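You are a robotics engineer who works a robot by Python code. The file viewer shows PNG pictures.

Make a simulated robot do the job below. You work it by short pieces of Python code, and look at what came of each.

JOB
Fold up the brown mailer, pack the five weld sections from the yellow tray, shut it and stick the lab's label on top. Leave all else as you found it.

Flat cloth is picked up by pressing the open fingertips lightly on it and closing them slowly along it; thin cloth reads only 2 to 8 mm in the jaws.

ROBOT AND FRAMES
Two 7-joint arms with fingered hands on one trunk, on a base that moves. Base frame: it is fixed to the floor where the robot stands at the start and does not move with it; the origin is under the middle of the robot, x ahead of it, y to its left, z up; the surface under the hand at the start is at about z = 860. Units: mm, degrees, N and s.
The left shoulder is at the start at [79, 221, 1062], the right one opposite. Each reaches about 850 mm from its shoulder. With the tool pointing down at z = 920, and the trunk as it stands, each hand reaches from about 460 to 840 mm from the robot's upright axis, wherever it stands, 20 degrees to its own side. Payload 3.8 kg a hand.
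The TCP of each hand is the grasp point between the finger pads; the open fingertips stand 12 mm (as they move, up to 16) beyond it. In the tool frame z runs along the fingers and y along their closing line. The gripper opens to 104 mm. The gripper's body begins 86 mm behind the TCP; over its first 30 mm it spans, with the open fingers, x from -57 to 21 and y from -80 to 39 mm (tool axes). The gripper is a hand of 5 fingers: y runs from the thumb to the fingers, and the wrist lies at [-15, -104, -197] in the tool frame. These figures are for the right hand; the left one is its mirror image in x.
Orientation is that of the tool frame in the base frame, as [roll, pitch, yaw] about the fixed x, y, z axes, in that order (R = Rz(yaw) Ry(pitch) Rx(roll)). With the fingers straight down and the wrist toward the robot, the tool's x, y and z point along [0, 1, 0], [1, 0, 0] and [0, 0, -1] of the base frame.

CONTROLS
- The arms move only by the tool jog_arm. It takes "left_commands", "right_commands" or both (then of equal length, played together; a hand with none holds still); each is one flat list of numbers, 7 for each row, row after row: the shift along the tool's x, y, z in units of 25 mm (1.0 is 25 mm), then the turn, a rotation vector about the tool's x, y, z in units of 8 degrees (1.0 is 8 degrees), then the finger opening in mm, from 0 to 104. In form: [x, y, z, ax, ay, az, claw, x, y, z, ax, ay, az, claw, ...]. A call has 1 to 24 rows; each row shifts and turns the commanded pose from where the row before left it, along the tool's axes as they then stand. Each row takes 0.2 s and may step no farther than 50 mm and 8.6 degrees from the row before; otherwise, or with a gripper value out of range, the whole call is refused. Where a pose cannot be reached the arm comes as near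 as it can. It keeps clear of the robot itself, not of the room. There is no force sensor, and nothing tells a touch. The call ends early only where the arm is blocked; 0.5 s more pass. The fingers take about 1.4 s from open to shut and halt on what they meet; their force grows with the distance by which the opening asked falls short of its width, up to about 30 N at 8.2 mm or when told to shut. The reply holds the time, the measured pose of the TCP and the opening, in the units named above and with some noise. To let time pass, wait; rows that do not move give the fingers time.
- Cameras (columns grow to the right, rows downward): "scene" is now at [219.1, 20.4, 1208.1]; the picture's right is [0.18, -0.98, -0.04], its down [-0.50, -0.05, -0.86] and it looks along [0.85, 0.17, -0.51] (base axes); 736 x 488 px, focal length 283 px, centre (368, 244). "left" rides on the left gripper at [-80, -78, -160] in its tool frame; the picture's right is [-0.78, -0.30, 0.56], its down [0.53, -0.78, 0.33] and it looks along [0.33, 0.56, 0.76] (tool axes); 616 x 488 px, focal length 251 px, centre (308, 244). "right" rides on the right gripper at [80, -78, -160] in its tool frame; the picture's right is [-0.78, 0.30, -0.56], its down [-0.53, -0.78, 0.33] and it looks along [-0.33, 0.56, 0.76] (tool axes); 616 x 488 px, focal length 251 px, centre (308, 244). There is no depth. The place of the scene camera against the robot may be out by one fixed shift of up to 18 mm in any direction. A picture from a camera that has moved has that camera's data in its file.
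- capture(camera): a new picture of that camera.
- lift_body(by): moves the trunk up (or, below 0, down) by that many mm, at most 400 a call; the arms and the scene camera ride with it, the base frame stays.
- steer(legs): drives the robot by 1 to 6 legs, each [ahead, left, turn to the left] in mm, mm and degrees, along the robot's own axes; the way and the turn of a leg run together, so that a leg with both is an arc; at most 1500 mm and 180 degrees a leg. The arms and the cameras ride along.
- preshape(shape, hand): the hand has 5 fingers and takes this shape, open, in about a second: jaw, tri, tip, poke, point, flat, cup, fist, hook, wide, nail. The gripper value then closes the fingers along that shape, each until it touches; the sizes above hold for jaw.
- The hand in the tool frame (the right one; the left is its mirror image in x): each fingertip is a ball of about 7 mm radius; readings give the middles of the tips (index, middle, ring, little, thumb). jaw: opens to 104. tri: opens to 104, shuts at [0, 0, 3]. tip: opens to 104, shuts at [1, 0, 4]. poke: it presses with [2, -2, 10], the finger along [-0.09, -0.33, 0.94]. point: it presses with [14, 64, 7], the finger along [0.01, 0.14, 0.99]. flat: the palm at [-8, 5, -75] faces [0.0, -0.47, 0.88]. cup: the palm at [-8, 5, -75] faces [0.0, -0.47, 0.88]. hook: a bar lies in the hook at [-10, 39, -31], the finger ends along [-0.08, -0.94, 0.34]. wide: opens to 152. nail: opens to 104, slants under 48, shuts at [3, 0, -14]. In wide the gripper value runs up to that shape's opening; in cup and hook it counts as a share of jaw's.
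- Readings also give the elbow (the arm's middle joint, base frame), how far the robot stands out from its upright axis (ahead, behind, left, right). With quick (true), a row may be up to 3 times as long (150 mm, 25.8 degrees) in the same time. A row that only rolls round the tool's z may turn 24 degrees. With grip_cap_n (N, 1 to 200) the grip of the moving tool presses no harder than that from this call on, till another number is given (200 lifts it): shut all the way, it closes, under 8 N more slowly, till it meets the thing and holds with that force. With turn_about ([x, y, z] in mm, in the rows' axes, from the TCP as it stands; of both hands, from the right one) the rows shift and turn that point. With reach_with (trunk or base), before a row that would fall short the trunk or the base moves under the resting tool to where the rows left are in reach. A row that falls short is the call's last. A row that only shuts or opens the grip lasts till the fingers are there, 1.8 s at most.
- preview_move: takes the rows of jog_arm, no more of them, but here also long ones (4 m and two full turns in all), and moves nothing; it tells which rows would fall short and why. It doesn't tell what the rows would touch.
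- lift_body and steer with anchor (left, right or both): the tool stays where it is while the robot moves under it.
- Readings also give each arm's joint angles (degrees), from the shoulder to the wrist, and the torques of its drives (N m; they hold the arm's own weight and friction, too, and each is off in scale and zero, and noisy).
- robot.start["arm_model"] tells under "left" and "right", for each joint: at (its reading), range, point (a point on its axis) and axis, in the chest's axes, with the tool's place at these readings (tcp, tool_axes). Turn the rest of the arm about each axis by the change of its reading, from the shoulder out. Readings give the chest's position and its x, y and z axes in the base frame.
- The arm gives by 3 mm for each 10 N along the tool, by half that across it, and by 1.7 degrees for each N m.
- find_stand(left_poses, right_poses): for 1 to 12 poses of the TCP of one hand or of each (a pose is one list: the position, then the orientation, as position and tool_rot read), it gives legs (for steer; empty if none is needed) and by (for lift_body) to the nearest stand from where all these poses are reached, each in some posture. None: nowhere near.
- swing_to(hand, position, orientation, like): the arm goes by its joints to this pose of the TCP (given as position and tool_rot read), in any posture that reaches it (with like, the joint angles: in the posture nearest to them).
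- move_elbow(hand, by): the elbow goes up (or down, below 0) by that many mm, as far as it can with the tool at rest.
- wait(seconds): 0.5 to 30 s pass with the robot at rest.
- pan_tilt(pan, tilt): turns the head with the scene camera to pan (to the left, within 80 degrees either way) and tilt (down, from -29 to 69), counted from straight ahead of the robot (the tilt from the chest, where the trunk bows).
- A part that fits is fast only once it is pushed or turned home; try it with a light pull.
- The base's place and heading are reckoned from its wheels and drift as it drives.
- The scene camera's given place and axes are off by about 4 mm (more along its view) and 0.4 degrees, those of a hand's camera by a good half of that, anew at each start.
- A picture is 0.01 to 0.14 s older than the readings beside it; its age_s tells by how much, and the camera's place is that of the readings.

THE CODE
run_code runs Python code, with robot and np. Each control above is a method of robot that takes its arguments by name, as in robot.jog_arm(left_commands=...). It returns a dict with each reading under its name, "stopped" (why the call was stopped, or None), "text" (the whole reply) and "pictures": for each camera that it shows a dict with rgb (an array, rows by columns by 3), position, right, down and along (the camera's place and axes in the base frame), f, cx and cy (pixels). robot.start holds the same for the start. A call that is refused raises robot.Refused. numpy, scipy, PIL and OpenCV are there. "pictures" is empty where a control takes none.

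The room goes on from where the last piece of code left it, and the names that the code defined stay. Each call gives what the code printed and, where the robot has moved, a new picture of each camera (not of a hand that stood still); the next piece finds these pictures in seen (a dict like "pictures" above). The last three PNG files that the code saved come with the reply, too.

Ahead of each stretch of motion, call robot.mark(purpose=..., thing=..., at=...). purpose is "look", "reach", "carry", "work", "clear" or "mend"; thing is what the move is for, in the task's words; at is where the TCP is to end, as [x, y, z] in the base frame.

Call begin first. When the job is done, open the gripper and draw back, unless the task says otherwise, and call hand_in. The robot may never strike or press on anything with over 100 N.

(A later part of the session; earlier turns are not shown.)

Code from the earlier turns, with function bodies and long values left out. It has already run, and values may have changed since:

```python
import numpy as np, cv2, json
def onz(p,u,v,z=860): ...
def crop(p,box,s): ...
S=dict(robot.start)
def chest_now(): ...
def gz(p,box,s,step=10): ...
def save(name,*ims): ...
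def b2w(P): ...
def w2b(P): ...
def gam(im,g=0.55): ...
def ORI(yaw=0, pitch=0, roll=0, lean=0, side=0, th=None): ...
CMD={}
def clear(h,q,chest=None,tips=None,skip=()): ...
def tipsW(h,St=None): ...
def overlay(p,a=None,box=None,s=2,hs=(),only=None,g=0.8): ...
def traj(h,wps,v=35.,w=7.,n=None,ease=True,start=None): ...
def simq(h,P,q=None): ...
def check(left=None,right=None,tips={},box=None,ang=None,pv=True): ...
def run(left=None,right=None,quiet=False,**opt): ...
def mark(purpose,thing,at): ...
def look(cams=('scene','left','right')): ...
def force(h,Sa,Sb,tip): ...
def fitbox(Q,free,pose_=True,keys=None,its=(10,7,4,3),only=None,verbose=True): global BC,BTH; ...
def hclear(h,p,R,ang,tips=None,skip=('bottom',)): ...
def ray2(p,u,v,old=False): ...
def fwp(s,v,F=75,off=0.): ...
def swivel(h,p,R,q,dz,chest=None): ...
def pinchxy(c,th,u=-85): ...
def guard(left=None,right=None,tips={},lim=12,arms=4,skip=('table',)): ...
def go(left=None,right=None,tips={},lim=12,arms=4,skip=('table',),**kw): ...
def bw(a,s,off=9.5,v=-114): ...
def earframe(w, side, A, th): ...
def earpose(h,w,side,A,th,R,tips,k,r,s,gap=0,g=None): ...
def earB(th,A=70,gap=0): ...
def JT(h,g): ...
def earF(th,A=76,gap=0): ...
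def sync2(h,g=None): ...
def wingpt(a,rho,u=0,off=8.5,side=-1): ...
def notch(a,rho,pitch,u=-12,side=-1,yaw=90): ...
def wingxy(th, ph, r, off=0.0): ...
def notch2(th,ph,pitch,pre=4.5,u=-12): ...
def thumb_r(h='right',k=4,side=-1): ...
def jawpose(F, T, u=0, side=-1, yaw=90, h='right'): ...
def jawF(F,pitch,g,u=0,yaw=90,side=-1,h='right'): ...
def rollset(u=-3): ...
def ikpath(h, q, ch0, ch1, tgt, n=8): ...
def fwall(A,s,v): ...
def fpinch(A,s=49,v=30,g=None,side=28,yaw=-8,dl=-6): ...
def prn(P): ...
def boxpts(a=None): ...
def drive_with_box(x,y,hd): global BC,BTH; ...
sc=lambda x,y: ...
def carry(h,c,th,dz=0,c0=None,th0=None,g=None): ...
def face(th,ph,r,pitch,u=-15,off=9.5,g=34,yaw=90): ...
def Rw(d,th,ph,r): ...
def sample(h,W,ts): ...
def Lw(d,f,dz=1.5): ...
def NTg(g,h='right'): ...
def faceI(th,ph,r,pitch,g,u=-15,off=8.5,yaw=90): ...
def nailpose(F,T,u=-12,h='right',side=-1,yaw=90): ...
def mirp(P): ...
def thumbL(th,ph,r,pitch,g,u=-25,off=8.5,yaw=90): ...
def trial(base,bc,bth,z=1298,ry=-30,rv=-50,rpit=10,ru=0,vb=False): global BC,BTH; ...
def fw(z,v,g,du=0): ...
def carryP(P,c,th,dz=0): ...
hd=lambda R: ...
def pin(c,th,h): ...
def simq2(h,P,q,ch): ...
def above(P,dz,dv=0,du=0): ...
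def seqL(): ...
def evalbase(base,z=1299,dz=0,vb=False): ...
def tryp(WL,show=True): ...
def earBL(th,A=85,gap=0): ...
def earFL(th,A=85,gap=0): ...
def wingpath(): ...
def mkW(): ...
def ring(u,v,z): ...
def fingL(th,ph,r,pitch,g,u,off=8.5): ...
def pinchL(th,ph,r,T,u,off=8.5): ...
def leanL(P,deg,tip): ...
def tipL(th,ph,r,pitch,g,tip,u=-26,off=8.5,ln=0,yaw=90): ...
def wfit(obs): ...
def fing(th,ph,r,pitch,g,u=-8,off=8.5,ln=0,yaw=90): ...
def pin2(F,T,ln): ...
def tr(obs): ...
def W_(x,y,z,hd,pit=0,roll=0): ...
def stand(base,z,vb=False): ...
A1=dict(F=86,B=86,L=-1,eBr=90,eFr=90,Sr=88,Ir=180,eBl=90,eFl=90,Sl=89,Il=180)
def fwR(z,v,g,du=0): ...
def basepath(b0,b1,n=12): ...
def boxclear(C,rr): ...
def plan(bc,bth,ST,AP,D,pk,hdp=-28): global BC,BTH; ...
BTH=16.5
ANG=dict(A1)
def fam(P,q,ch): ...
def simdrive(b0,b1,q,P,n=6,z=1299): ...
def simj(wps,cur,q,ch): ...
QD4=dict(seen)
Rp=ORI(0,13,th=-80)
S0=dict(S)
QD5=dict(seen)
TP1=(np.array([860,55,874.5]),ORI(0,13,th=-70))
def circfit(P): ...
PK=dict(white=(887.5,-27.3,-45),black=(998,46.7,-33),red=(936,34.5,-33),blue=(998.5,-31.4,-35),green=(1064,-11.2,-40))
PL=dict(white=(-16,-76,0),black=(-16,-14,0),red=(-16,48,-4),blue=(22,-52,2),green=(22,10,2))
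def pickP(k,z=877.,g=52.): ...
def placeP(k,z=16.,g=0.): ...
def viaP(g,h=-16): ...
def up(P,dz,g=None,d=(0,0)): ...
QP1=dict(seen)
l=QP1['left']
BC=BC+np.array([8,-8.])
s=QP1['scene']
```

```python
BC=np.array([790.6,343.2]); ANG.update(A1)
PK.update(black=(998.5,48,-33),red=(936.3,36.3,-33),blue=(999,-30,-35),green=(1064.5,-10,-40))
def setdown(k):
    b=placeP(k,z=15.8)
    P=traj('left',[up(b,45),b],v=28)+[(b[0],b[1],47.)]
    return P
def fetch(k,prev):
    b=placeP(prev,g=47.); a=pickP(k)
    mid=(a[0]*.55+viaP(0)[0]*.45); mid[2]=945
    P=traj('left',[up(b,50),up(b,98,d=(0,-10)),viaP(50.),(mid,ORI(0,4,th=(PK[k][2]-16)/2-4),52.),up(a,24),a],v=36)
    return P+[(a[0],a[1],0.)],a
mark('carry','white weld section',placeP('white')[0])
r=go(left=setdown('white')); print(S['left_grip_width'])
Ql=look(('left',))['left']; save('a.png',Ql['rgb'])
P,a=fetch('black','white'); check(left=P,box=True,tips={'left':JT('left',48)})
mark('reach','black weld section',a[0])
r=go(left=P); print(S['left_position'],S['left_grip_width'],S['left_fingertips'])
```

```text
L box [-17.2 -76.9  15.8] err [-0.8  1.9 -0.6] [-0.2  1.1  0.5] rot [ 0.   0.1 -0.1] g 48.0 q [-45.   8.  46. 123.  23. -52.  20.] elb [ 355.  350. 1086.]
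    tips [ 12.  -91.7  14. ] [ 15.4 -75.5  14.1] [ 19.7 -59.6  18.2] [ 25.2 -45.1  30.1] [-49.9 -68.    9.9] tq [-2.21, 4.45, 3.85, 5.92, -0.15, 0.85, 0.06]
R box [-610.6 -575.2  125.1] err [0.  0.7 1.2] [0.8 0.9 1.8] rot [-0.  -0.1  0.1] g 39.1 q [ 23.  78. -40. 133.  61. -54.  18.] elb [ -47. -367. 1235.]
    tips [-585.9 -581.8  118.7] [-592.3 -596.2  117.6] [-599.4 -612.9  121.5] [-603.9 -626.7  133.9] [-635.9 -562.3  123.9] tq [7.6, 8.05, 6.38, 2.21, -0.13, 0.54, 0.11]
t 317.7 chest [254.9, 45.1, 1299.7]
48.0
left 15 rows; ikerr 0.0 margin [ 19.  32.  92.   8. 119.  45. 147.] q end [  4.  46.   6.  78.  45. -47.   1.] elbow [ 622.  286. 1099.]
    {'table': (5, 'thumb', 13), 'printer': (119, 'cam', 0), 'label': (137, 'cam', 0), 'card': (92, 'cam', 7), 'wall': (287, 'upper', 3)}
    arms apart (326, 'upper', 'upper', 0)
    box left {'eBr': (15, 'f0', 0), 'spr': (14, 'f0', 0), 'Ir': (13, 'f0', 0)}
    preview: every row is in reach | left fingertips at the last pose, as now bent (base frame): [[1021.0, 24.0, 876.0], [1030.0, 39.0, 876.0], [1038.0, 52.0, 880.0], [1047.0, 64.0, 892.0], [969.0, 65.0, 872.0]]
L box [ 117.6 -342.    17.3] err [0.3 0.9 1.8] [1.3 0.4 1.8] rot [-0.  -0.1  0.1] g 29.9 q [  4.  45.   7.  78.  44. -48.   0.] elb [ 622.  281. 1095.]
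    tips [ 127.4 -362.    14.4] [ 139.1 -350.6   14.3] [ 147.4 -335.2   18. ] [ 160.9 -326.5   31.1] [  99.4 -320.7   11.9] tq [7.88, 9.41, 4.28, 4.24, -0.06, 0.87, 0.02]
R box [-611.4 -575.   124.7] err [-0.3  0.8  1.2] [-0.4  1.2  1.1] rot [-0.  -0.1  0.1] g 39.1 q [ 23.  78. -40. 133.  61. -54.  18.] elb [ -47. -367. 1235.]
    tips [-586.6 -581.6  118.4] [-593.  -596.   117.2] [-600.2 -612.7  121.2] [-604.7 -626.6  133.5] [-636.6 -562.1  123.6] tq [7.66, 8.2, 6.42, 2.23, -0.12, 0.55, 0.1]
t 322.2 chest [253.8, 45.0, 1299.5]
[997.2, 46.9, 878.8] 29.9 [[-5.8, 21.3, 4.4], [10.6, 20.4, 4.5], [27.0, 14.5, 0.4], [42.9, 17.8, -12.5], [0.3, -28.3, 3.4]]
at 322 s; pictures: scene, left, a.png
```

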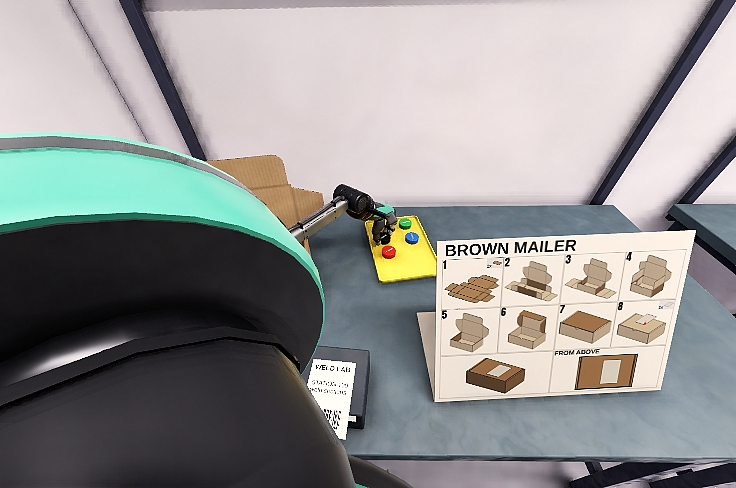

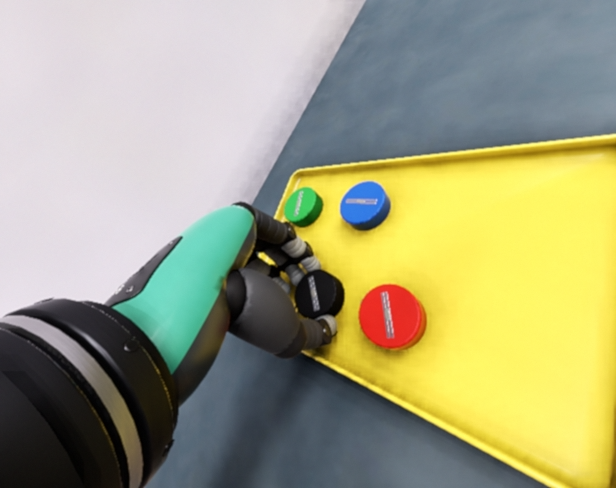

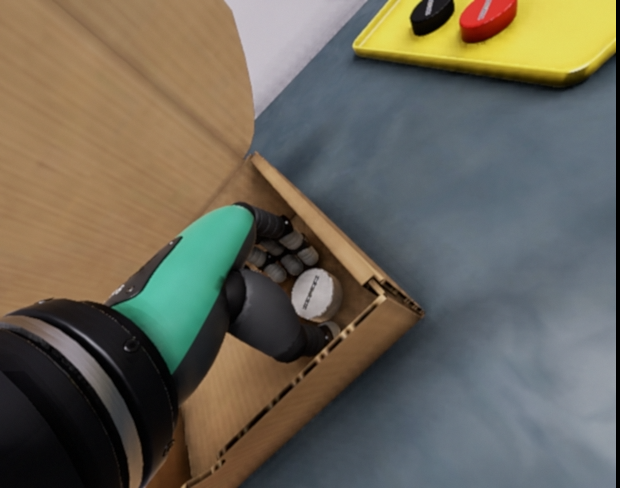

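```python
l=seen['left']; print({k:onz(l,*uv,879.5).round(1).tolist() for k,uv in dict(red=(389,314),blue=(362.5,201.5),green=(300.5,203)).items()})
def carry(k):
    a=CMD['left']; b=placeP(k,z=16.2)
    mid=(a[0]*.55+viaP(0)[0]*.45); mid[2]=950
    P=traj('left',[up(a,22,d=(-2,3)),(mid,ORI(0,4,th=(PK[k][2]-16)/2-4),0.),viaP(0.),up(b,98,d=(3,-12)),up(b,50),b],v=36)
    return P+[(b[0],b[1],47.)],b
def cycle(k,nxt):
    P,b=carry(k); check(left=P,box=True)
    mark('carry',k+' weld section',b[0]); r=go(left=P,quiet=True); print('placed',k,r['stopped'],w2b(S['left_position']).round(1),S['left_grip_width'],S['left_joint angles'])
    QL[k]=look(('left',))['left']; save('a.png',QL[k]['rgb'])
    if r['stopped'] or not nxt: return
    P,a=fetch(nxt,k); check(left=P,box=True,tips={'left':JT('left',48)})
    mark('reach',nxt+' weld section',a[0]); r=go(left=P,quiet=True); print('gripped',nxt,r['stopped'],S['left_position'],S['left_grip_width'],S['left_fingertips'])
QL={}
cycle('black','red')
```

```text
{'red': [938.9, 30.8, 879.5], 'blue': [999.4, -32.3, 879.5], 'green': [1062.4, -14.0, 879.5]}
left 16 rows; ikerr 0.0 margin [ 10.  30.  84.   9. 120.  47. 145.] q end [-52.   7.  52. 120.  35. -46.  12.] elbow [ 336.  368. 1112.]
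    {'table': (5, 'thumb', 14), 'printer': (103, 'cam', 14), 'label': (125, 'cam', 14), 'card': (93, 'cam', 5), 'wall': (268, 'upper', 9)}
    arms apart (326, 'upper', 'upper', 0)
    box left {'bottom': (2, 'thumb', 14)}
    preview: every row is in reach | left fingertips at the last pose, as now bent (base frame): [[801.0, 317.0, 875.0], [800.0, 334.0, 875.0], [794.0, 350.0, 879.0], [797.0, 366.0, 891.0], [752.0, 323.0, 873.0]]
placed black None [-16.6 -17.7  17.2] 44.6 [-48.6, 4.8, 53.6, 120.6, 34.8, -47.5, 8.6]
left 16 rows; ikerr 0.0 margin [ 13.  28.  84.   9. 122.  45. 148.] q end [ -8.  42.  11.  94.  36. -50.  10.] elbow [ 583.  311. 1084.]
    {'table': (5, 'thumb', 14), 'printer': (112, 'fore', 14), 'label': (127, 'fore', 14), 'card': (86, 'cam', 10), 'wall': (280, 'upper', 4)}
    arms apart (326, 'upper', 'upper', 0)
    box left {}
    preview: every row is in reach | left fingertips at the last pose, as now bent (base frame): [[958.0, 13.0, 874.0], [967.0, 27.0, 875.0], [974.0, 42.0, 879.0], [985.0, 54.0, 892.0], [908.0, 52.0, 872.0]]
gripped red None [935.5, 35.5, 878.0] 32.1 [[-5.8, 22.8, 4.3], [11.1, 18.8, 3.9], [27.0, 14.7, 0.2], [42.0, 18.4, -12.1], [-0.2, -25.4, 2.6]]
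at 331 s; pictures: scene, left, a.png
```

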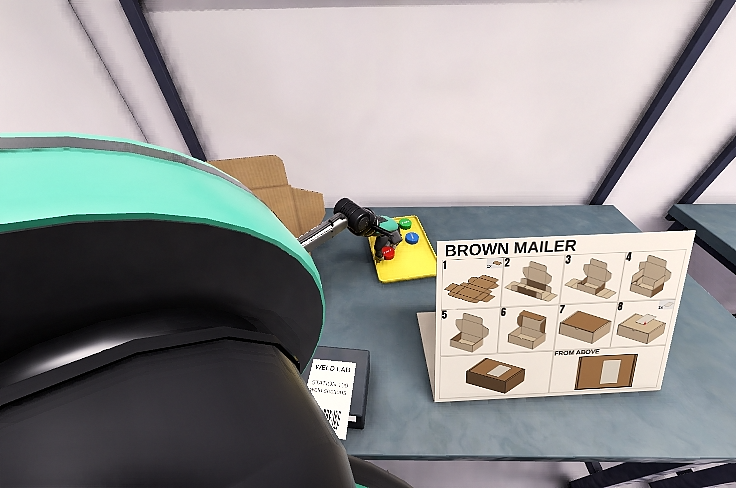

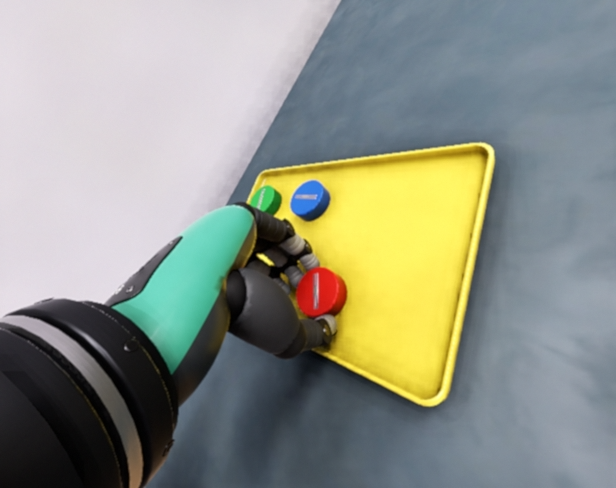

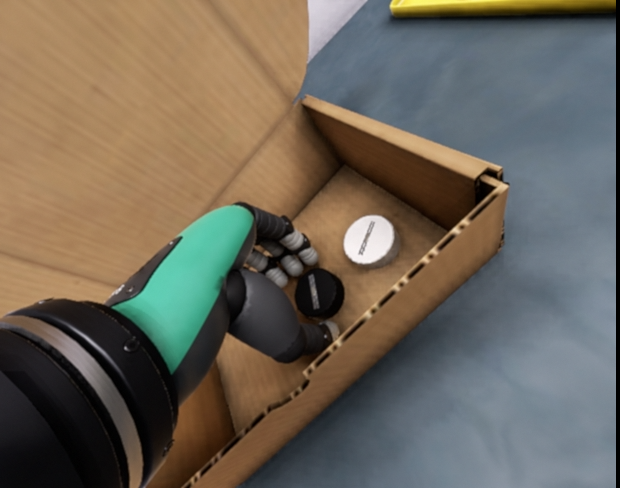

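```python
l=seen['left']; print({k:onz(l,*uv,879.5).round(1).tolist() for k,uv in dict(red=(319.5,291),blue=(307.5,196.5),green=(262,198)).items()})
PK.update(blue=(999.5,-32.5,-35),green=(1063,-13.5,-40))
PL['red']=(-16,50,-2)
cycle('red','blue')
```

```text
{'red': [928.9, 33.5, 879.5], 'blue': [995.7, -32.6, 879.5], 'green': [1061.3, -14.8, 879.5]}
left 17 rows; ikerr 0.0 margin [  6.  28.  78.  10. 108.  46. 147.] q end [-55.   5.  59. 114.  52. -42.  -6.] elbow [ 321.  372. 1125.]
    {'table': (6, 'thumb', 15), 'printer': (117, 'fore', 0), 'label': (131, 'fore', 0), 'card': (85, 'cam', 3), 'wall': (266, 'upper', 10)}
    arms apart (326, 'upper', 'upper', 0)
    box left {'bottom': (3, 'thumb', 15)}
    preview: every row is in reach | left fingertips at the last pose, as now bent (base frame): [[785.0, 378.0, 875.0], [781.0, 395.0, 875.0], [778.0, 411.0, 878.0], [780.0, 426.0, 891.0], [736.0, 386.0, 872.0]]
placed red None [-16.3  47.5  15.6] 48.2 [-50.2, 2.8, 61.8, 114.1, 51.5, -46.0, -10.0]
left 20 rows; ikerr 0.0 margin [ 10.  26.  76.   9. 108.  44. 150.] q end [ 17.  39.  -2.  72.  36. -50.   3.] elbow [ 637.  228. 1087.]
    {'table': (5, 'thumb', 18), 'printer': (97, 'upper', 18), 'label': (105, 'upper', 18), 'card': (76, 'cam', 12), 'wall': (282, 'upper', 3)}
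    arms apart (326, 'upper', 'upper', 0)
    box left {}
    preview: every row is in reach | left fingertips at the last pose, as now bent (base frame): [[1021.0, -57.0, 875.0], [1031.0, -43.0, 875.0], [1039.0, -30.0, 879.0], [1049.0, -18.0, 892.0], [971.0, -15.0, 872.0]]
gripped blue None [997.6, -33.5, 877.8] 33.2 [[-5.7, 19.1, 4.6], [11.3, 20.8, 3.1], [27.3, 15.1, 0.7], [41.9, 19.2, -12.4], [0.9, -29.0, 3.2]]
at 341 s; pictures: scene, left, a.png
```

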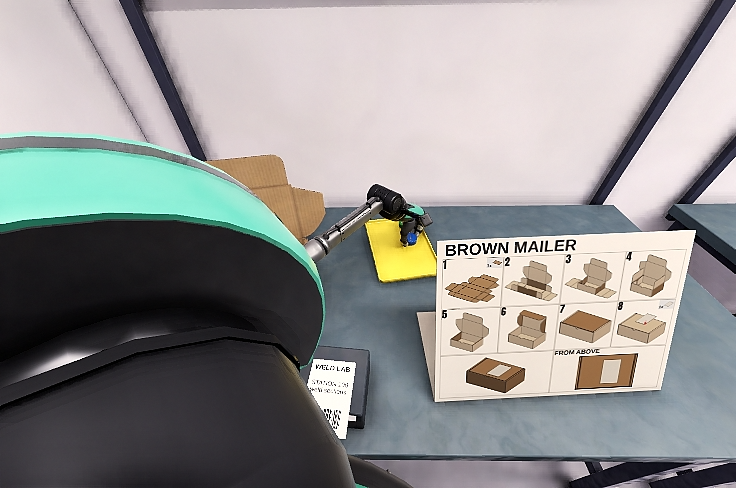

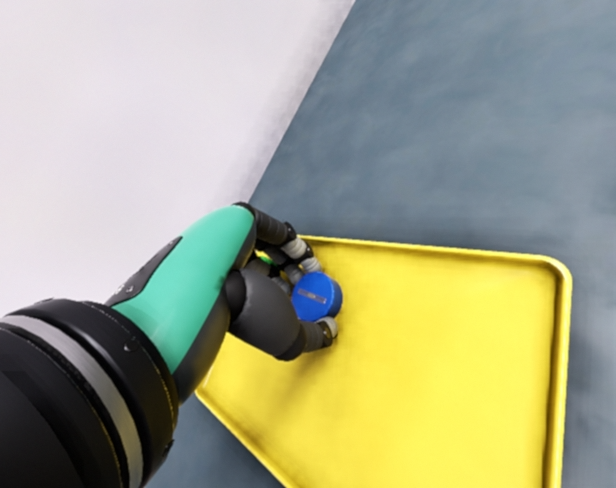

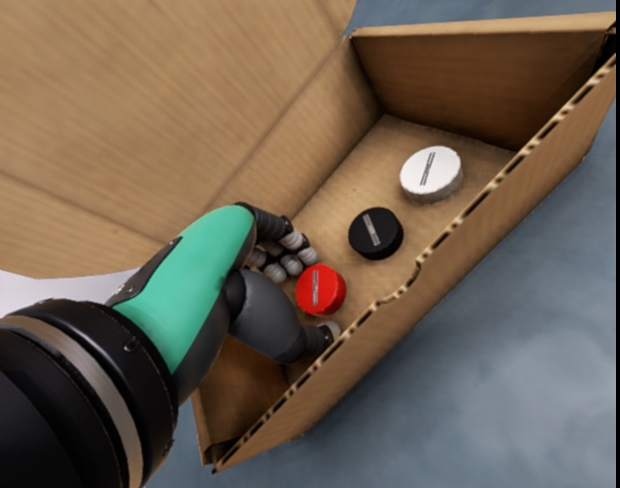

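```python
l=QL['red']
PB={k:w2b(onz(l,*uv,879.5)) for k,uv in dict(white=(430,170),black=(375.5,230),red=(319,288)).items()}; print({k:v.round(1) for k,v in PB.items()})
print('floor BR',w2b(onz(l,385,114,864.5)).round(1),'B',w2b(onz(l,300,210,864.5)).round(1),'R',w2b(onz(l,510,150,864.5)).round(1))
l2=QL['black']; print({k:w2b(onz(l2,*uv,879.5)).round(1) for k,uv in dict(white=(369,239),black=(318,291)).items()},w2b(onz(l2,344,164,864.5)).round(1))
print('hinge',[w2b(onz(l,*uv,941)).round(1) for uv in [(340,45),(280,120)]])
for k,c in (('blue',(24,-54,4)),('green',(24,9,4))):
    PL[k]=c; b=placeP(k); W=w2b(JT('left',47)@b[1].T+b[0]); print(k,W[4].round(1),{j:round(np.linalg.norm(W[4,:2]-v[:2])-27,1) for j,v in PB.items()},hclear('left',b[0],b[1],A1,tips=JT('left',47)),hclear('left',b[0],b[1],A1,tips=JT('left',30)))
```

```text
{'white': array([-19.6, -75.2,  18. ]), 'black': array([-20.5, -18.5,  18. ]), 'red': array([-19.,  43.,  18.])}
floor BR [  74.9 -115.3    3. ] B [76.6 11.6  3. ] R [ -45.1 -115.6    3. ]
{'white': array([-18.6, -75.7,  18. ]), 'black': array([-19. , -19.7,  18. ])} [  77.7 -115.7    3. ]
hinge [array([  81.5, -109.2,   79.5]), array([ 80.8, -35.4,  79.5])]
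blue [ -7.1 -50.   11.3] {'white': np.float64(1.2), 'black': np.float64(7.3), 'red': np.float64(66.7)} {'B': (5, 'f2'), 'L': (14, 'f2')} {'B': (9, 'f2'), 'L': (17, 'f2')}
green [-7.1 13.  11.3] {'white': np.float64(62.1), 'black': np.float64(7.2), 'red': np.float64(5.2)} {'B': (5, 'f2'), 'L': (14, 'f2')} {'B': (9, 'f2'), 'L': (17, 'f2')}
at 341 s; pictures: none, as the robot has not moved
```

```python
PL['blue']=(22,-51,4); PL['green']=(22,8,4)
PK.update(green=(1062.5,-14,-40))
cycle('blue','green')
```

```text
left 17 rows; ikerr 0.0 margin [ 23.  35.  89.  14. 129.  44. 149.] q end [-41.  12.  50. 117.  25. -53.  19.] elbow [ 381.  352. 1077.]
    {'table': (5, 'thumb', 15), 'printer': (93, 'upper', 0), 'label': (101, 'upper', 0), 'card': (73, 'cam', 5), 'wall': (290, 'upper', 10)}
    arms apart (326, 'upper', 'upper', 0)
    box left {'L': (15, 'f1', 14), 'B': (12, 'f1', 15), 'bottom': (2, 'thumb', 15)}
    preview: every row is in reach | left fingertips at the last pose, as now bent (base frame): [[847.0, 294.0, 875.0], [846.0, 311.0, 875.0], [840.0, 326.0, 878.0], [842.0, 342.0, 891.0], [798.0, 296.0, 872.0]]
placed blue None [ 21.9 -53.4  15.1] 46.7 [-42.3, 13.2, 48.9, 116.3, 24.9, -52.1, 21.7]
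left 18 rows; ikerr 0.0 margin [ 21.  37.  89.  13. 110.  46. 146.] q end [ 35.  41. -10.  45.  54. -44. -23.] elbow [ 679.  188. 1131.]
    {'table': (5, 'thumb', 16), 'printer': (142, 'upper', 13), 'label': (153, 'upper', 16), 'card': (84, 'cam', 8), 'wall': (282, 'upper', 3)}
    arms apart (326, 'upper', 'upper', 0)
    box left {'B': (8, 'f2', 0), 'L': (10, 'f2', 0)}
    preview: every row is in reach | left fingertips at the last pose, as now bent (base frame): [[1082.0, -40.0, 875.0], [1092.0, -26.0, 875.0], [1103.0, -15.0, 879.0], [1113.0, -4.0, 891.0], [1037.0, 6.0, 872.0]]
gripped green None [1063.5, -14.9, 878.8] 36.0 [[-5.7, 24.2, 3.6], [11.6, 24.6, 3.8], [27.2, 30.0, 0.4], [42.2, 31.0, -11.6], [-0.8, -26.8, 2.5]]
at 350 s; pictures: scene, left, a.png
```

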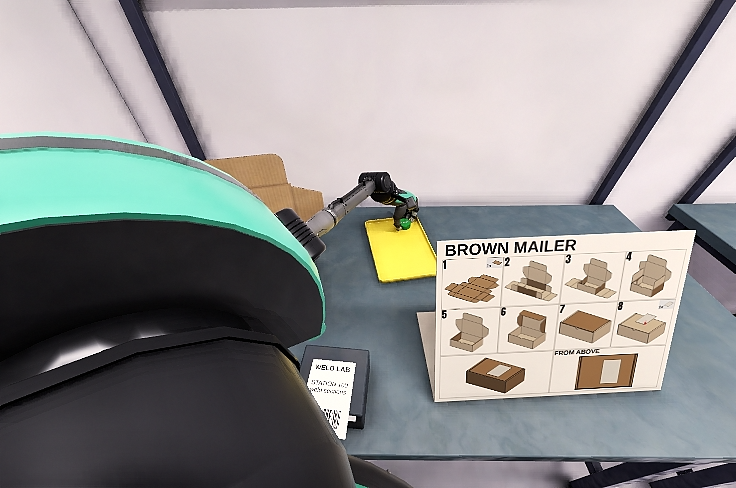

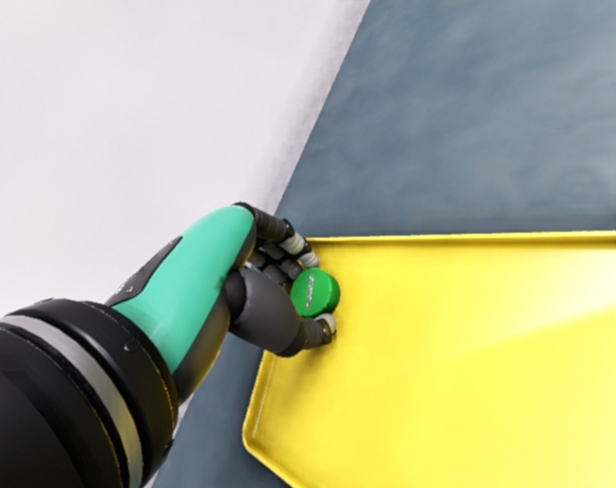

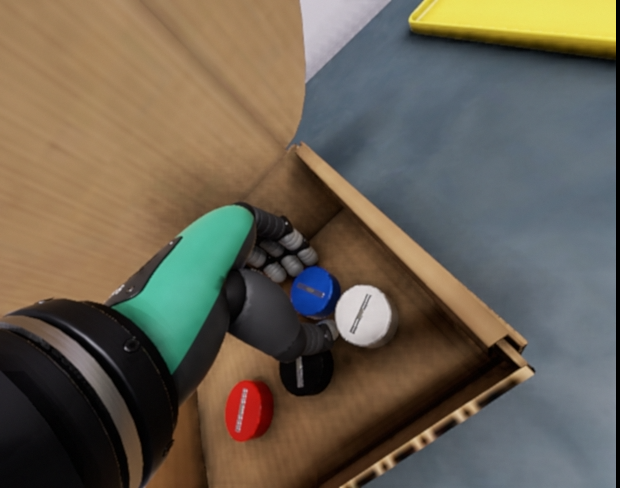

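```python
Q=look(('left','scene'))
save('a.png',gz(Q['left'],(240,225,360,365),7,10),crop(Q['scene'],(380,190,440,250),10))
print(tipsW('left').round(1),S['left_joint torques'])
```

```text
[[1078.6  -34.9  877.1]
 [1090.   -21.9  877. ]
 [1103.9  -13.2  880.9]
 [1113.5   -1.8  893.1]
 [1042.7    1.5  874.2]] [10.11, 7.53, 2.22, 3.66, 0.06, 0.1, 0.09]
at 350 s; pictures: a.png
```

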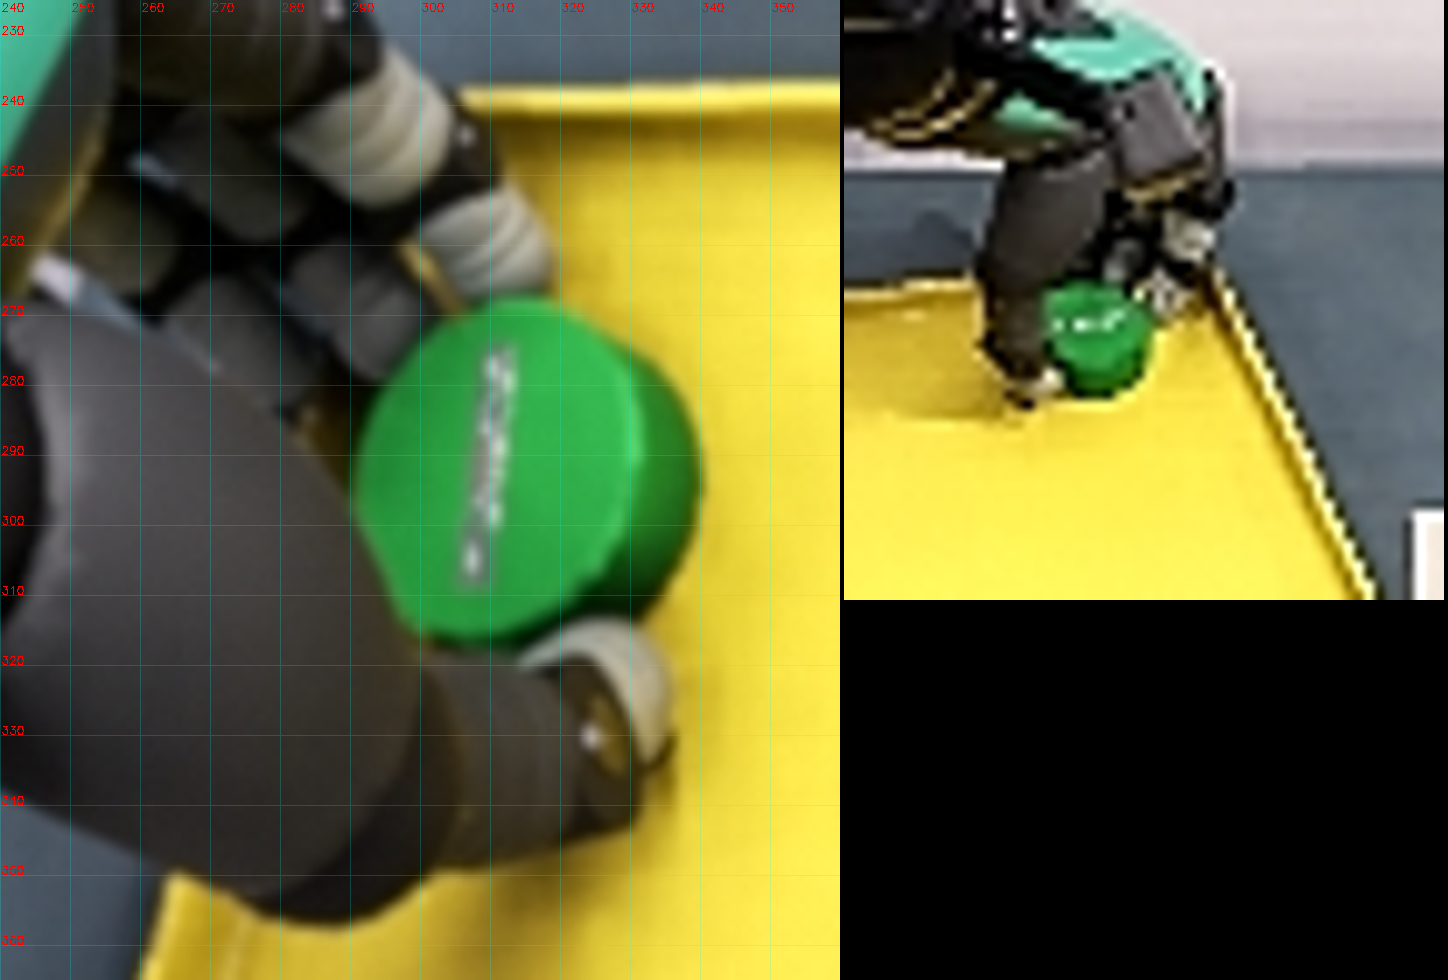

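```python
mark('carry','green weld section',placeP('green')[0])
c=CMD['left']; r=run(left=[c,c],quiet=True); print(S['left_grip_width'],S['left_fingertips'])
T=np.array(S['left_fingertips'])
if T[:2,1].mean()-T[4,1]<50.3: cycle('green',None)
```

```text
31.7 [[-6.4, 22.2, 3.8], [10.8, 22.3, 4.0], [27.6, 21.1, 0.4], [43.6, 17.9, -12.2], [-1.1, -24.8, 2.9]]
left 19 rows; ikerr 0.0 margin [  9.  38.  83.  13. 112.  49. 140.] q end [-52.  15.  53. 113.  36. -45.  18.] elbow [ 367.  387. 1119.]
    {'table': (6, 'thumb', 17), 'printer': (132, 'cam', 17), 'label': (148, 'upper', 1), 'card': (85, 'cam', 6), 'wall': (254, 'upper', 12)}
    arms apart (326, 'upper', 'upper', 0)
    box left {'L': (14, 'f1', 16), 'B': (12, 'f1', 18), 'bottom': (3, 'thumb', 17)}
    preview: every row is in reach | left fingertips at the last pose, as now bent (base frame): [[834.0, 351.0, 875.0], [833.0, 368.0, 875.0], [830.0, 384.0, 878.0], [825.0, 399.0, 891.0], [786.0, 354.0, 873.0]]
placed green None [22.4  6.5 17.5] 44.1 [-46.6, 10.9, 55.9, 113.2, 36.0, -47.9, 11.2]
at 356 s; pictures: scene, left, a.png
```

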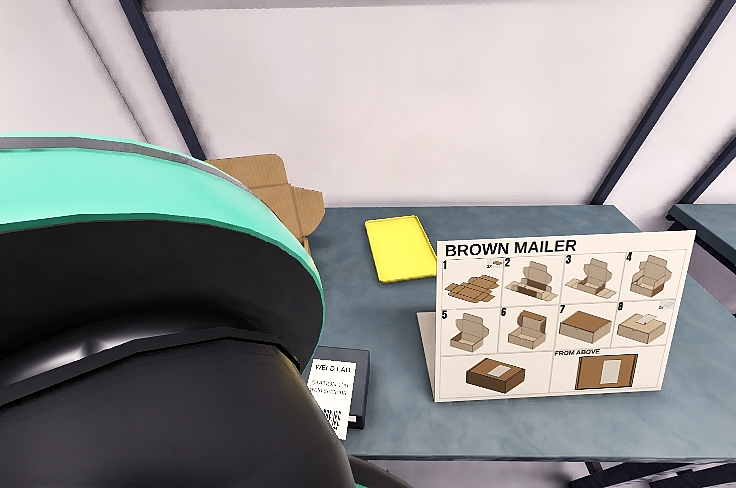

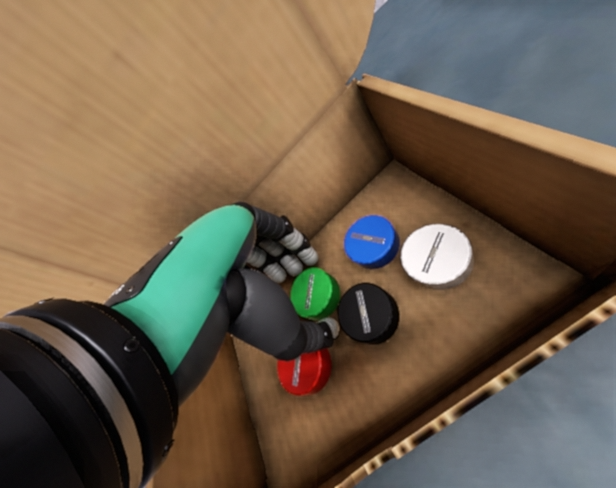

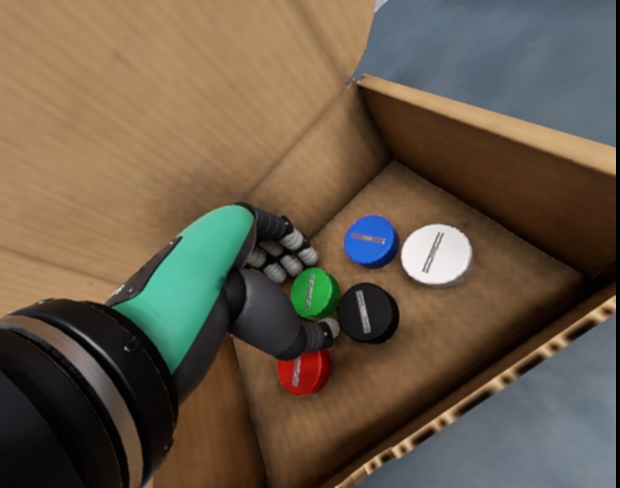

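```python
QL['green']=seen['left']
s=seen['scene']
def ymask(p):
    im=p['rgb'].astype(int); return (im[...,0]>150)&(im[...,1]>140)&(im[...,2]<im[...,1]-45)&(abs(im[...,0]-im[...,1])<35)
for nm,p in (('then',QP1['scene']),('now',s)):
    m=ymask(p)[200:290,350:436]; cs=max(cv2.findContours(m.astype(np.uint8),cv2.RETR_EXTERNAL,cv2.CHAIN_APPROX_NONE)[0],key=len); hull=cv2.convexHull(cs); M=cv2.moments(hull); print(nm,round(M['m10']/M['m00'],2),round(M['m01']/M['m00'],2))
b=placeP('green',g=47.)
p1=TP1[0]+[0,0,-2]; R1=TP1[1]
P=traj('left',[up(b,50),up(b,98,d=(0,-10),g=40.),(b2w((-12,-205,116)),ORI(0,6,th=-30),30.),(p1+[0,18,55],ORI(0,11,th=-60),24.),(p1+[0,0,20],R1,22.),(p1+[0,0,3],R1,20.)],v=34)
P+=[(p1+[0,0,1],R1,12.),(p1,R1,0.),(p1,R1,0.),(p1,R1,0.)]
check(left=P,box=True,tips={'left':JT('left',30)})
```

```text
then 50.34 48.41
now 50.36 48.39
left 21 rows; ikerr 0.0 margin [ 14.  34.  82.  14.  75.  55. 118.] q end [-27.  46.  21.  95.  89. -43. -54.] elbow [ 552.  368. 1115.]
    {'table': (-3, 'thumb', 18), 'printer': (115, 'cam', 17), 'label': (141, 'cam', 17), 'card': (113, 'f0', 16), 'wall': (268, 'upper', 5)}
    arms apart (326, 'upper', 'upper', 0)
    box left {'B': (12, 'f2', 0), 'L': (14, 'f2', 0)}
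    preview: every row is in reach | left fingertips at the last pose, as now bent (base frame): [[866.0, 24.0, 875.0], [882.0, 31.0, 875.0], [898.0, 37.0, 879.0], [911.0, 43.0, 891.0], [851.0, 83.0, 862.0]]
at 356 s; pictures: scene
```

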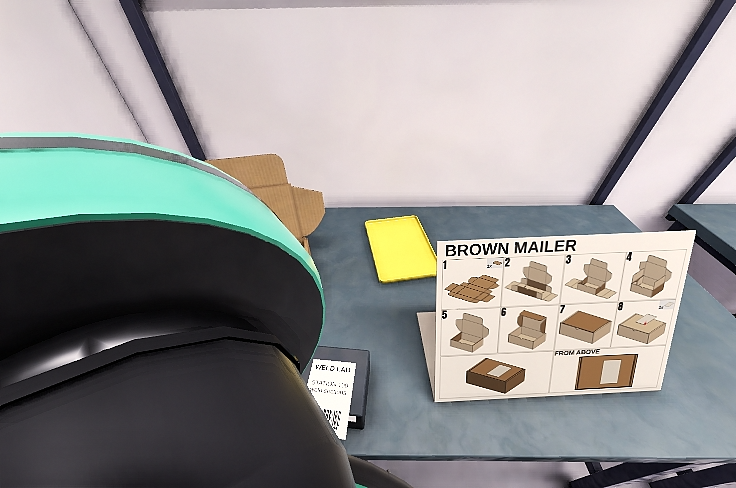

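```python
p1=TP1[0]+[0,0,-.5]
P=traj('left',[up(b,50),up(b,98,d=(0,-10),g=40.),(b2w((-12,-205,116)),ORI(0,6,th=-30),30.),(p1+[0,18,55],ORI(0,11,th=-60),24.),(p1+[0,0,20],R1,21.),(p1+[0,0,3],R1,19.)],v=34)
P+=[(p1+[0,0,1],R1,11.),(p1,R1,0.),(p1,R1,0.),(p1,R1,0.)]
mark('reach','yellow tray',p1)
r=go(left=P)
print(S['left_position'],S['left_grip_width'])
Q=look(('left',)); save('a.png',gam(gz(Q['left'],(270,230,365,325),8,10),.7))
```

```text
L box [ -12.3 -296.3   13.7] err [-0.8  0.2  0.2] [ 1.3 -0.5  2.2] rot [-0.1 -0.5  0.1] g 1.3 q [-25.  41.  24.  96.  84. -48. -54.] elb [ 539.  354. 1096.]
    tips [ -17.6 -302.7   10.7] [  -0.9 -303.5   12.3] [  15.7 -304.1   16.2] [  28.8 -295.5   26.9] [ -13.5 -287.1    8.4] tq [2.91, 8.0, 4.68, 4.04, 0.32, 0.53, 0.08]
R box [-611.9 -575.6  125. ] err [-1.2  0.6  1.1] [-0.7  0.2  1.7] rot [-0.  -0.1  0.1] g 39.1 q [ 23.  79. -40. 133.  61. -54.  18.] elb [ -47. -367. 1235.]
    tips [-587.2 -582.2  118.7] [-593.6 -596.7  117.5] [-600.7 -613.3  121.4] [-605.2 -627.2  133.8] [-637.2 -562.7  123.9] tq [7.54, 7.98, 6.41, 2.28, -0.12, 0.56, 0.1]
t 360.8 chest [253.9, 44.8, 1299.2]
[859.2, 55.0, 874.2] 1.3
at 361 s; pictures: scene, left, a.png
```

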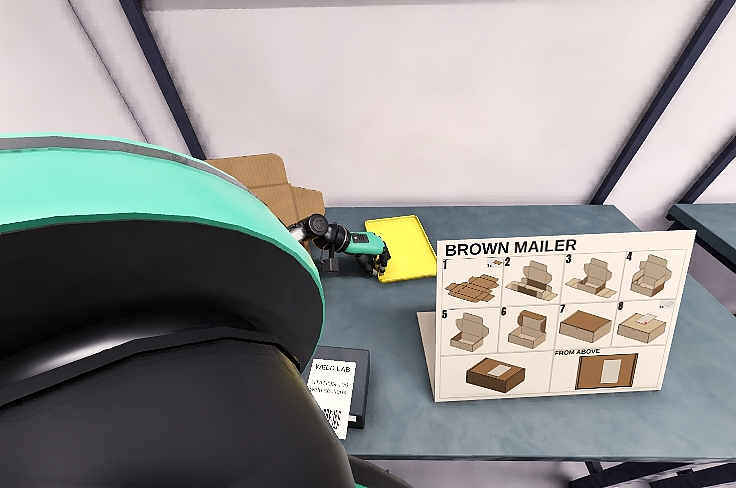

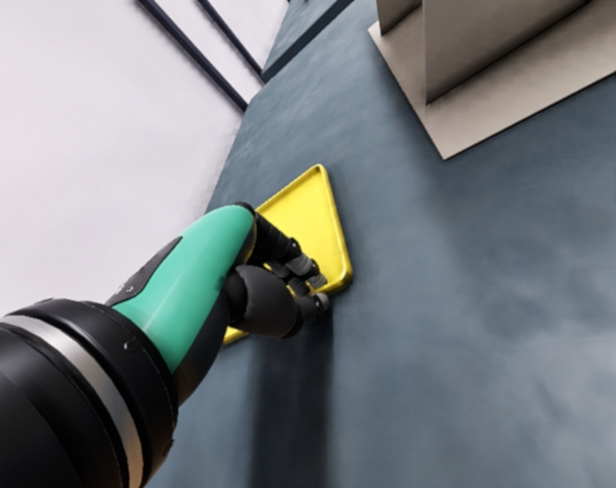

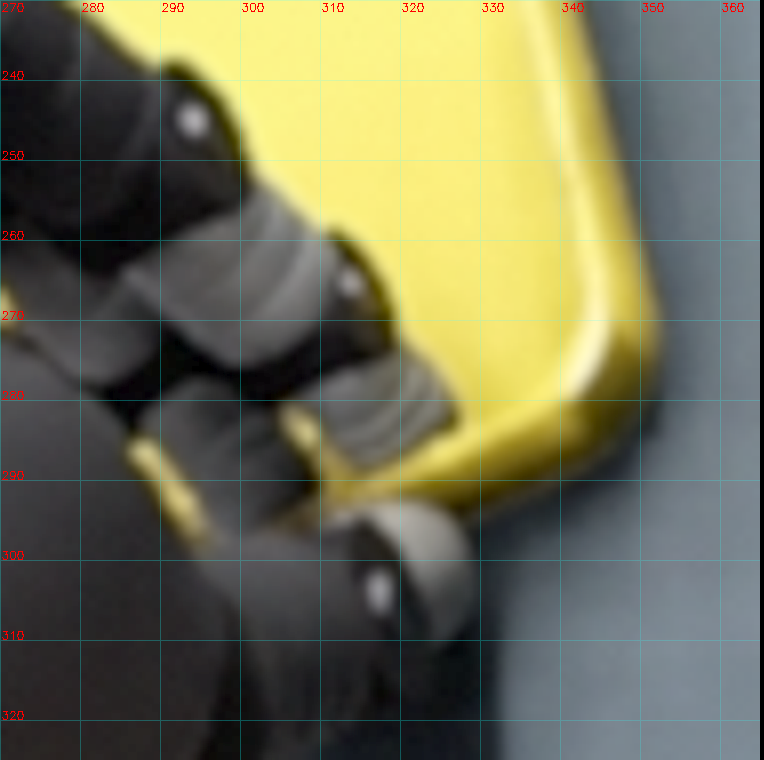

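```python
P=traj('left',[(np.array([943,-222,874.5]),Rp,0.),(np.array([947,-236,874.3]),Rp,0.)],v=26)
check(left=P,box=True)
mark('carry','yellow tray',P[-1][0])
r=go(left=P,lim=25)
print(S['left_position'],S['left_grip_width'])
Q=look(('left',)); save('a.png',cv2.addWeighted(Q['left']['rgb'],.5,QD5['left']['rgb'],.5,0))
```

```text
left 13 rows; ikerr 0.0 margin [ 44.  45. 126.  29.  80.  65. 104.] q end [ 49.  22. -15.  31.  73. -49. -68.] elbow [ 669.   79. 1135.]
    {'table': (1, 'thumb', 0), 'printer': (90, 'upper', 7), 'label': (97, 'upper', 7), 'card': (36, 'fore', 12), 'wall': (326, 'upper', 0)}
    arms apart (326, 'upper', 'upper', 0)
    box left {}
    preview: every row is in reach | left fingertips at the last pose, as now bent (base frame): [[943.0, -242.0, 871.0], [960.0, -241.0, 872.0], [977.0, -240.0, 876.0], [989.0, -230.0, 887.0], [946.0, -226.0, 869.0]]
L box [  -9.9 -601.1   12.9] err [-0.9 -0.8 -0.4] [-0.8 -1.6  0.6] rot [ 0.2 -0.2  0. ] g 1.3 q [ 49.  22. -14.  31.  72. -49. -68.] elb [ 671.   77. 1136.]
    tips [ -17.5 -607.8   10.8] [   0.3 -607.5   11.5] [  16.5 -611.6   16.1] [  31.7 -605.6   25. ] [ -10.  -595.     9.6] tq [16.29, 2.98, 1.42, 5.92, 0.5, 0.47, 0.06]
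R box [-611.9 -575.2  125.1] err [-1.1  0.7  1.1] [-0.6  0.9  1.8] rot [-0.1 -0.   0.1] g 39.1 q [ 23.  79. -40. 133.  61. -54.  18.] elb [ -47. -367. 1235.]
    tips [-587.2 -581.7  118.7] [-593.5 -596.2  117.6] [-600.7 -612.9  121.5] [-605.2 -626.7  133.9] [-637.2 -562.3  123.9] tq [7.6, 8.26, 6.43, 2.12, -0.03, 0.58, 0.08]
t 363.9 chest [253.9, 44.9, 1299.2]
[946.3, -237.0, 873.9] 1.3
at 364 s; pictures: scene, left, a.png
```

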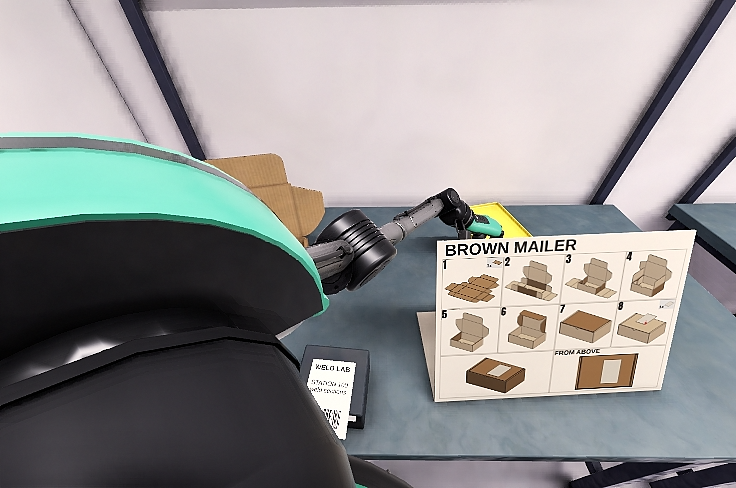

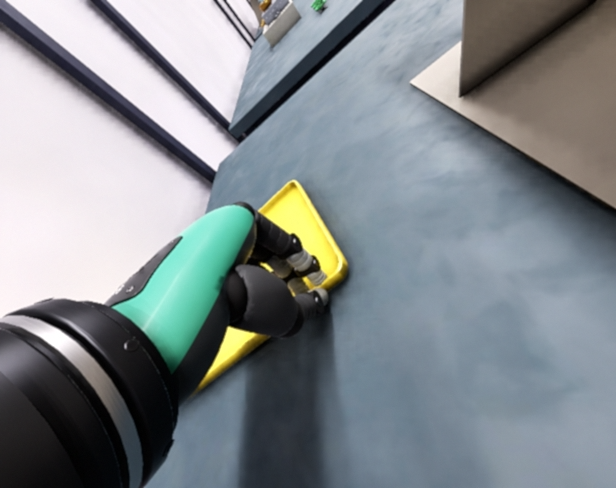

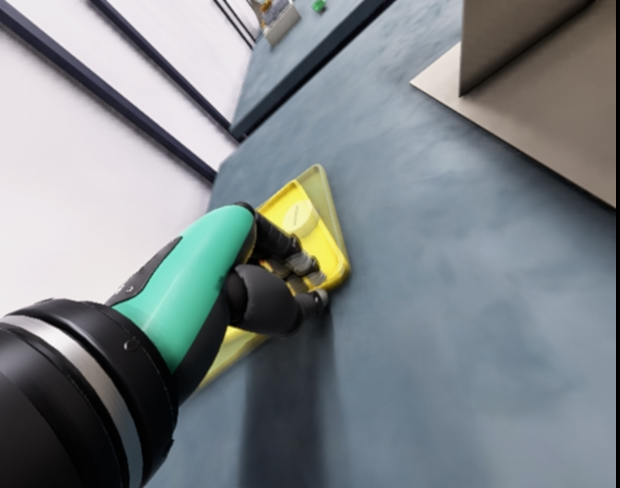

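```python
QD6=dict(seen); l=QD6['left']; s=QD6['scene']
save('a.png',gz(l,(180,170,370,400),4.5,10)); save('b.png',gz(s,(450,190,550,250),6,10),gz(QD4['scene'],(450,190,550,250),6,10))
print([onz(l,*uv,872.5).round().tolist() for uv in [(295,180),(344,275),(200,386),(258,211)]])
print(force('left',S,S0,np.zeros(3))[0].round(1), S['left_fingertips'])
```

```text
[[969.0, -396.0, 872.0], [922.0, -239.0, 872.0], [1076.0, -189.0, 872.0], [1031.0, -383.0, 872.0]]
[1.4 2.3 2.3] [[-6.9, 6.8, 3.7], [10.8, 4.9, 2.6], [27.4, 8.2, -1.3], [41.9, 2.8, -11.6], [-0.7, -6.6, 1.9]]
at 364 s; pictures: a.png, b.png
```

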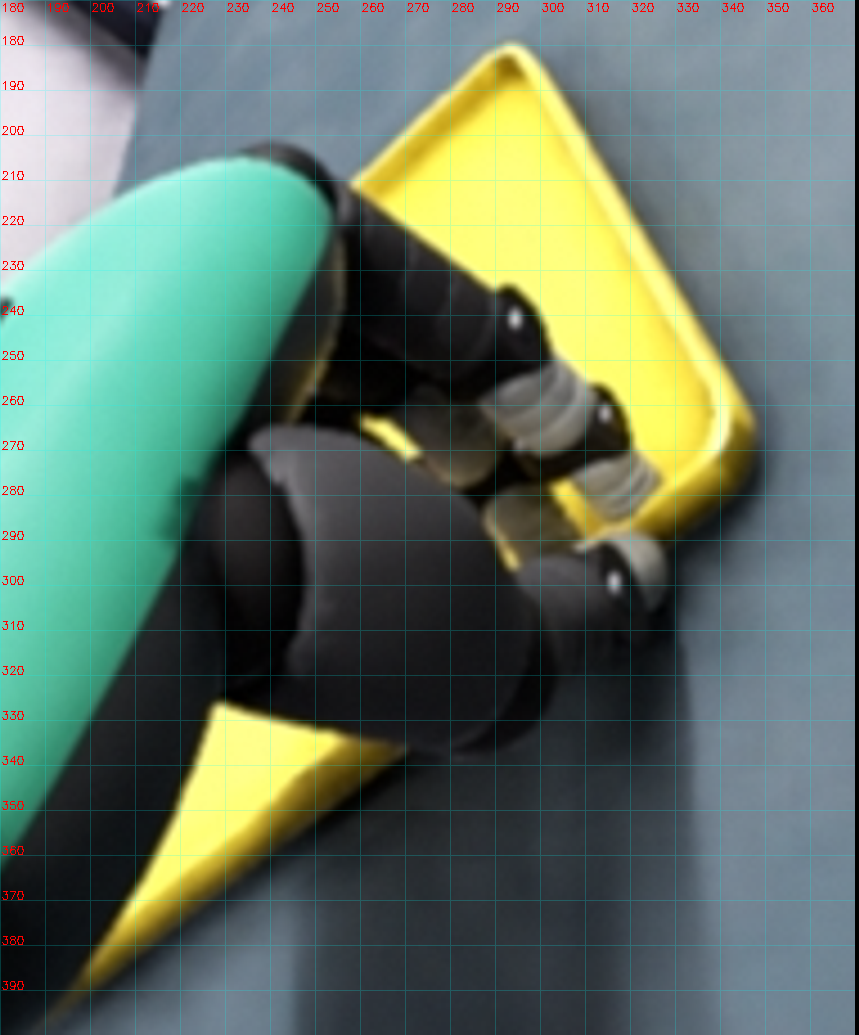

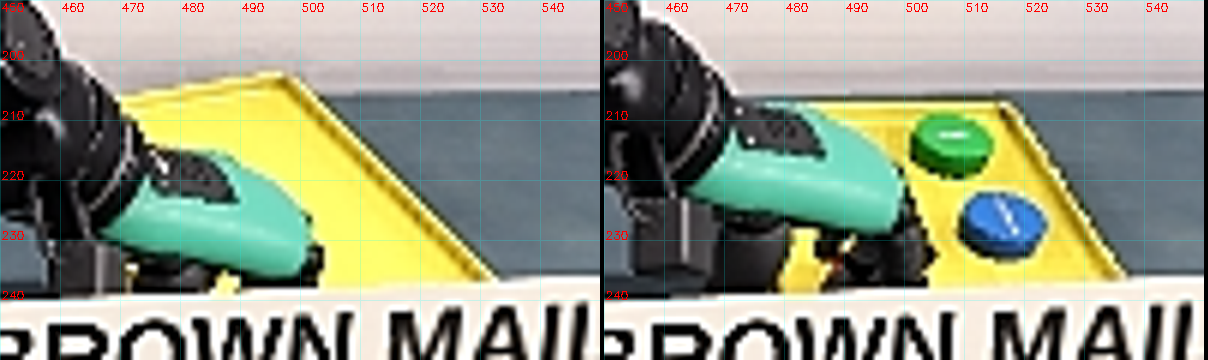

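```python
q=np.array(S['left_joint angles']); ch=chest_now()
for x,h,pt,ro in [(947,-94,13,0),(942,-94,15,0),(945,-94,15,4),(945,-94,14,7),(940,-96,16,4)]:
    R=ORI(0,pt,ro,th=h); P=traj('left',[(np.array([x,-235,874.5]),R,0.)],w=4)
    sq=simq('left',P); print(x,h,pt,ro,sq[-1][0].round(),round(sq[-1][1],1),clear('left',sq[-1][0])['card'],(JT('left',0)@R.T)[:,2].round(1))
```

```text
947 -94 13 0 [ 62.  20. -28.   8.  92. -58. -91.] 25.6 (18, 'fore') [-2.3 -2.3  1.8 13.9 -4.7]
942 -94 15 0 [ 54.  23. -21.  23.  86. -59. -85.] 24.6 (34, 'fore') [-2.1 -2.1  2.1 14.2 -5. ]
945 -94 15 4 [ 61.  19. -16.   7.  83. -56. -96.] 9.1 (20, 'fore') [-2.4 -1.3  3.9 17.  -5. ]
945 -94 14 7 [ 54.  21. -12.  21.  76. -54. -90.] 0.0 (27, 'fore') [-2.9 -0.9  5.2 19.  -4.8]
940 -96 16 4 [ 61.  20. -16.   8.  85. -57. -98.] 10.0 (21, 'fore') [-2.3 -1.2  4.  17.1 -5.1]
at 364 s; pictures: none, as the robot has not moved
```

```python
Rq=ORI(0,13.5,1.5,th=-85)
c=CMD['left']
P=[c]+traj('left',[(np.array([943,-204,875.]),Rq,0.)],v=14)
mark('mend','yellow tray',[943,-236,875])
check(left=P+traj('left',[(np.array([943,-235,875.]),Rq,0.)],v=12,start=P[-1]))
r=go(left=P,grip_cap_n=30,quiet=True); print(S['left_position'],S['left_grip_width'],S['left_fingertips'])
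l=look(('left',))['left']; save('a.png',gz(l,(180,140,370,400),4,10))
```

```text
left 9 rows; ikerr 0.0 margin [108.  45. 133.  27.  89.  61.  97.] q end [ 50.  22. -13.  29.  74. -52. -75.] elbow [ 670.   75. 1139.]
    {'table': (3, 'thumb', 0), 'printer': (128, 'upper', 4), 'label': (135, 'upper', 4), 'card': (35, 'fore', 0), 'wall': (499, 'upper', 0)}
    arms apart (326, 'upper', 'upper', 0)
    preview: every row is in reach | left fingertips at the last pose, as now bent (base frame): [[937.0, -243.0, 872.0], [955.0, -239.0, 873.0], [972.0, -239.0, 878.0], [985.0, -231.0, 888.0], [942.0, -228.0, 871.0]]
[943.0, -204.5, 874.8] 0.0 [[-5.8, 7.2, 4.1], [10.3, 6.1, 3.6], [26.6, 6.0, -2.3], [41.9, 2.8, -11.6], [-0.6, -5.5, 1.9]]
at 365 s; pictures: scene, left, a.png
```

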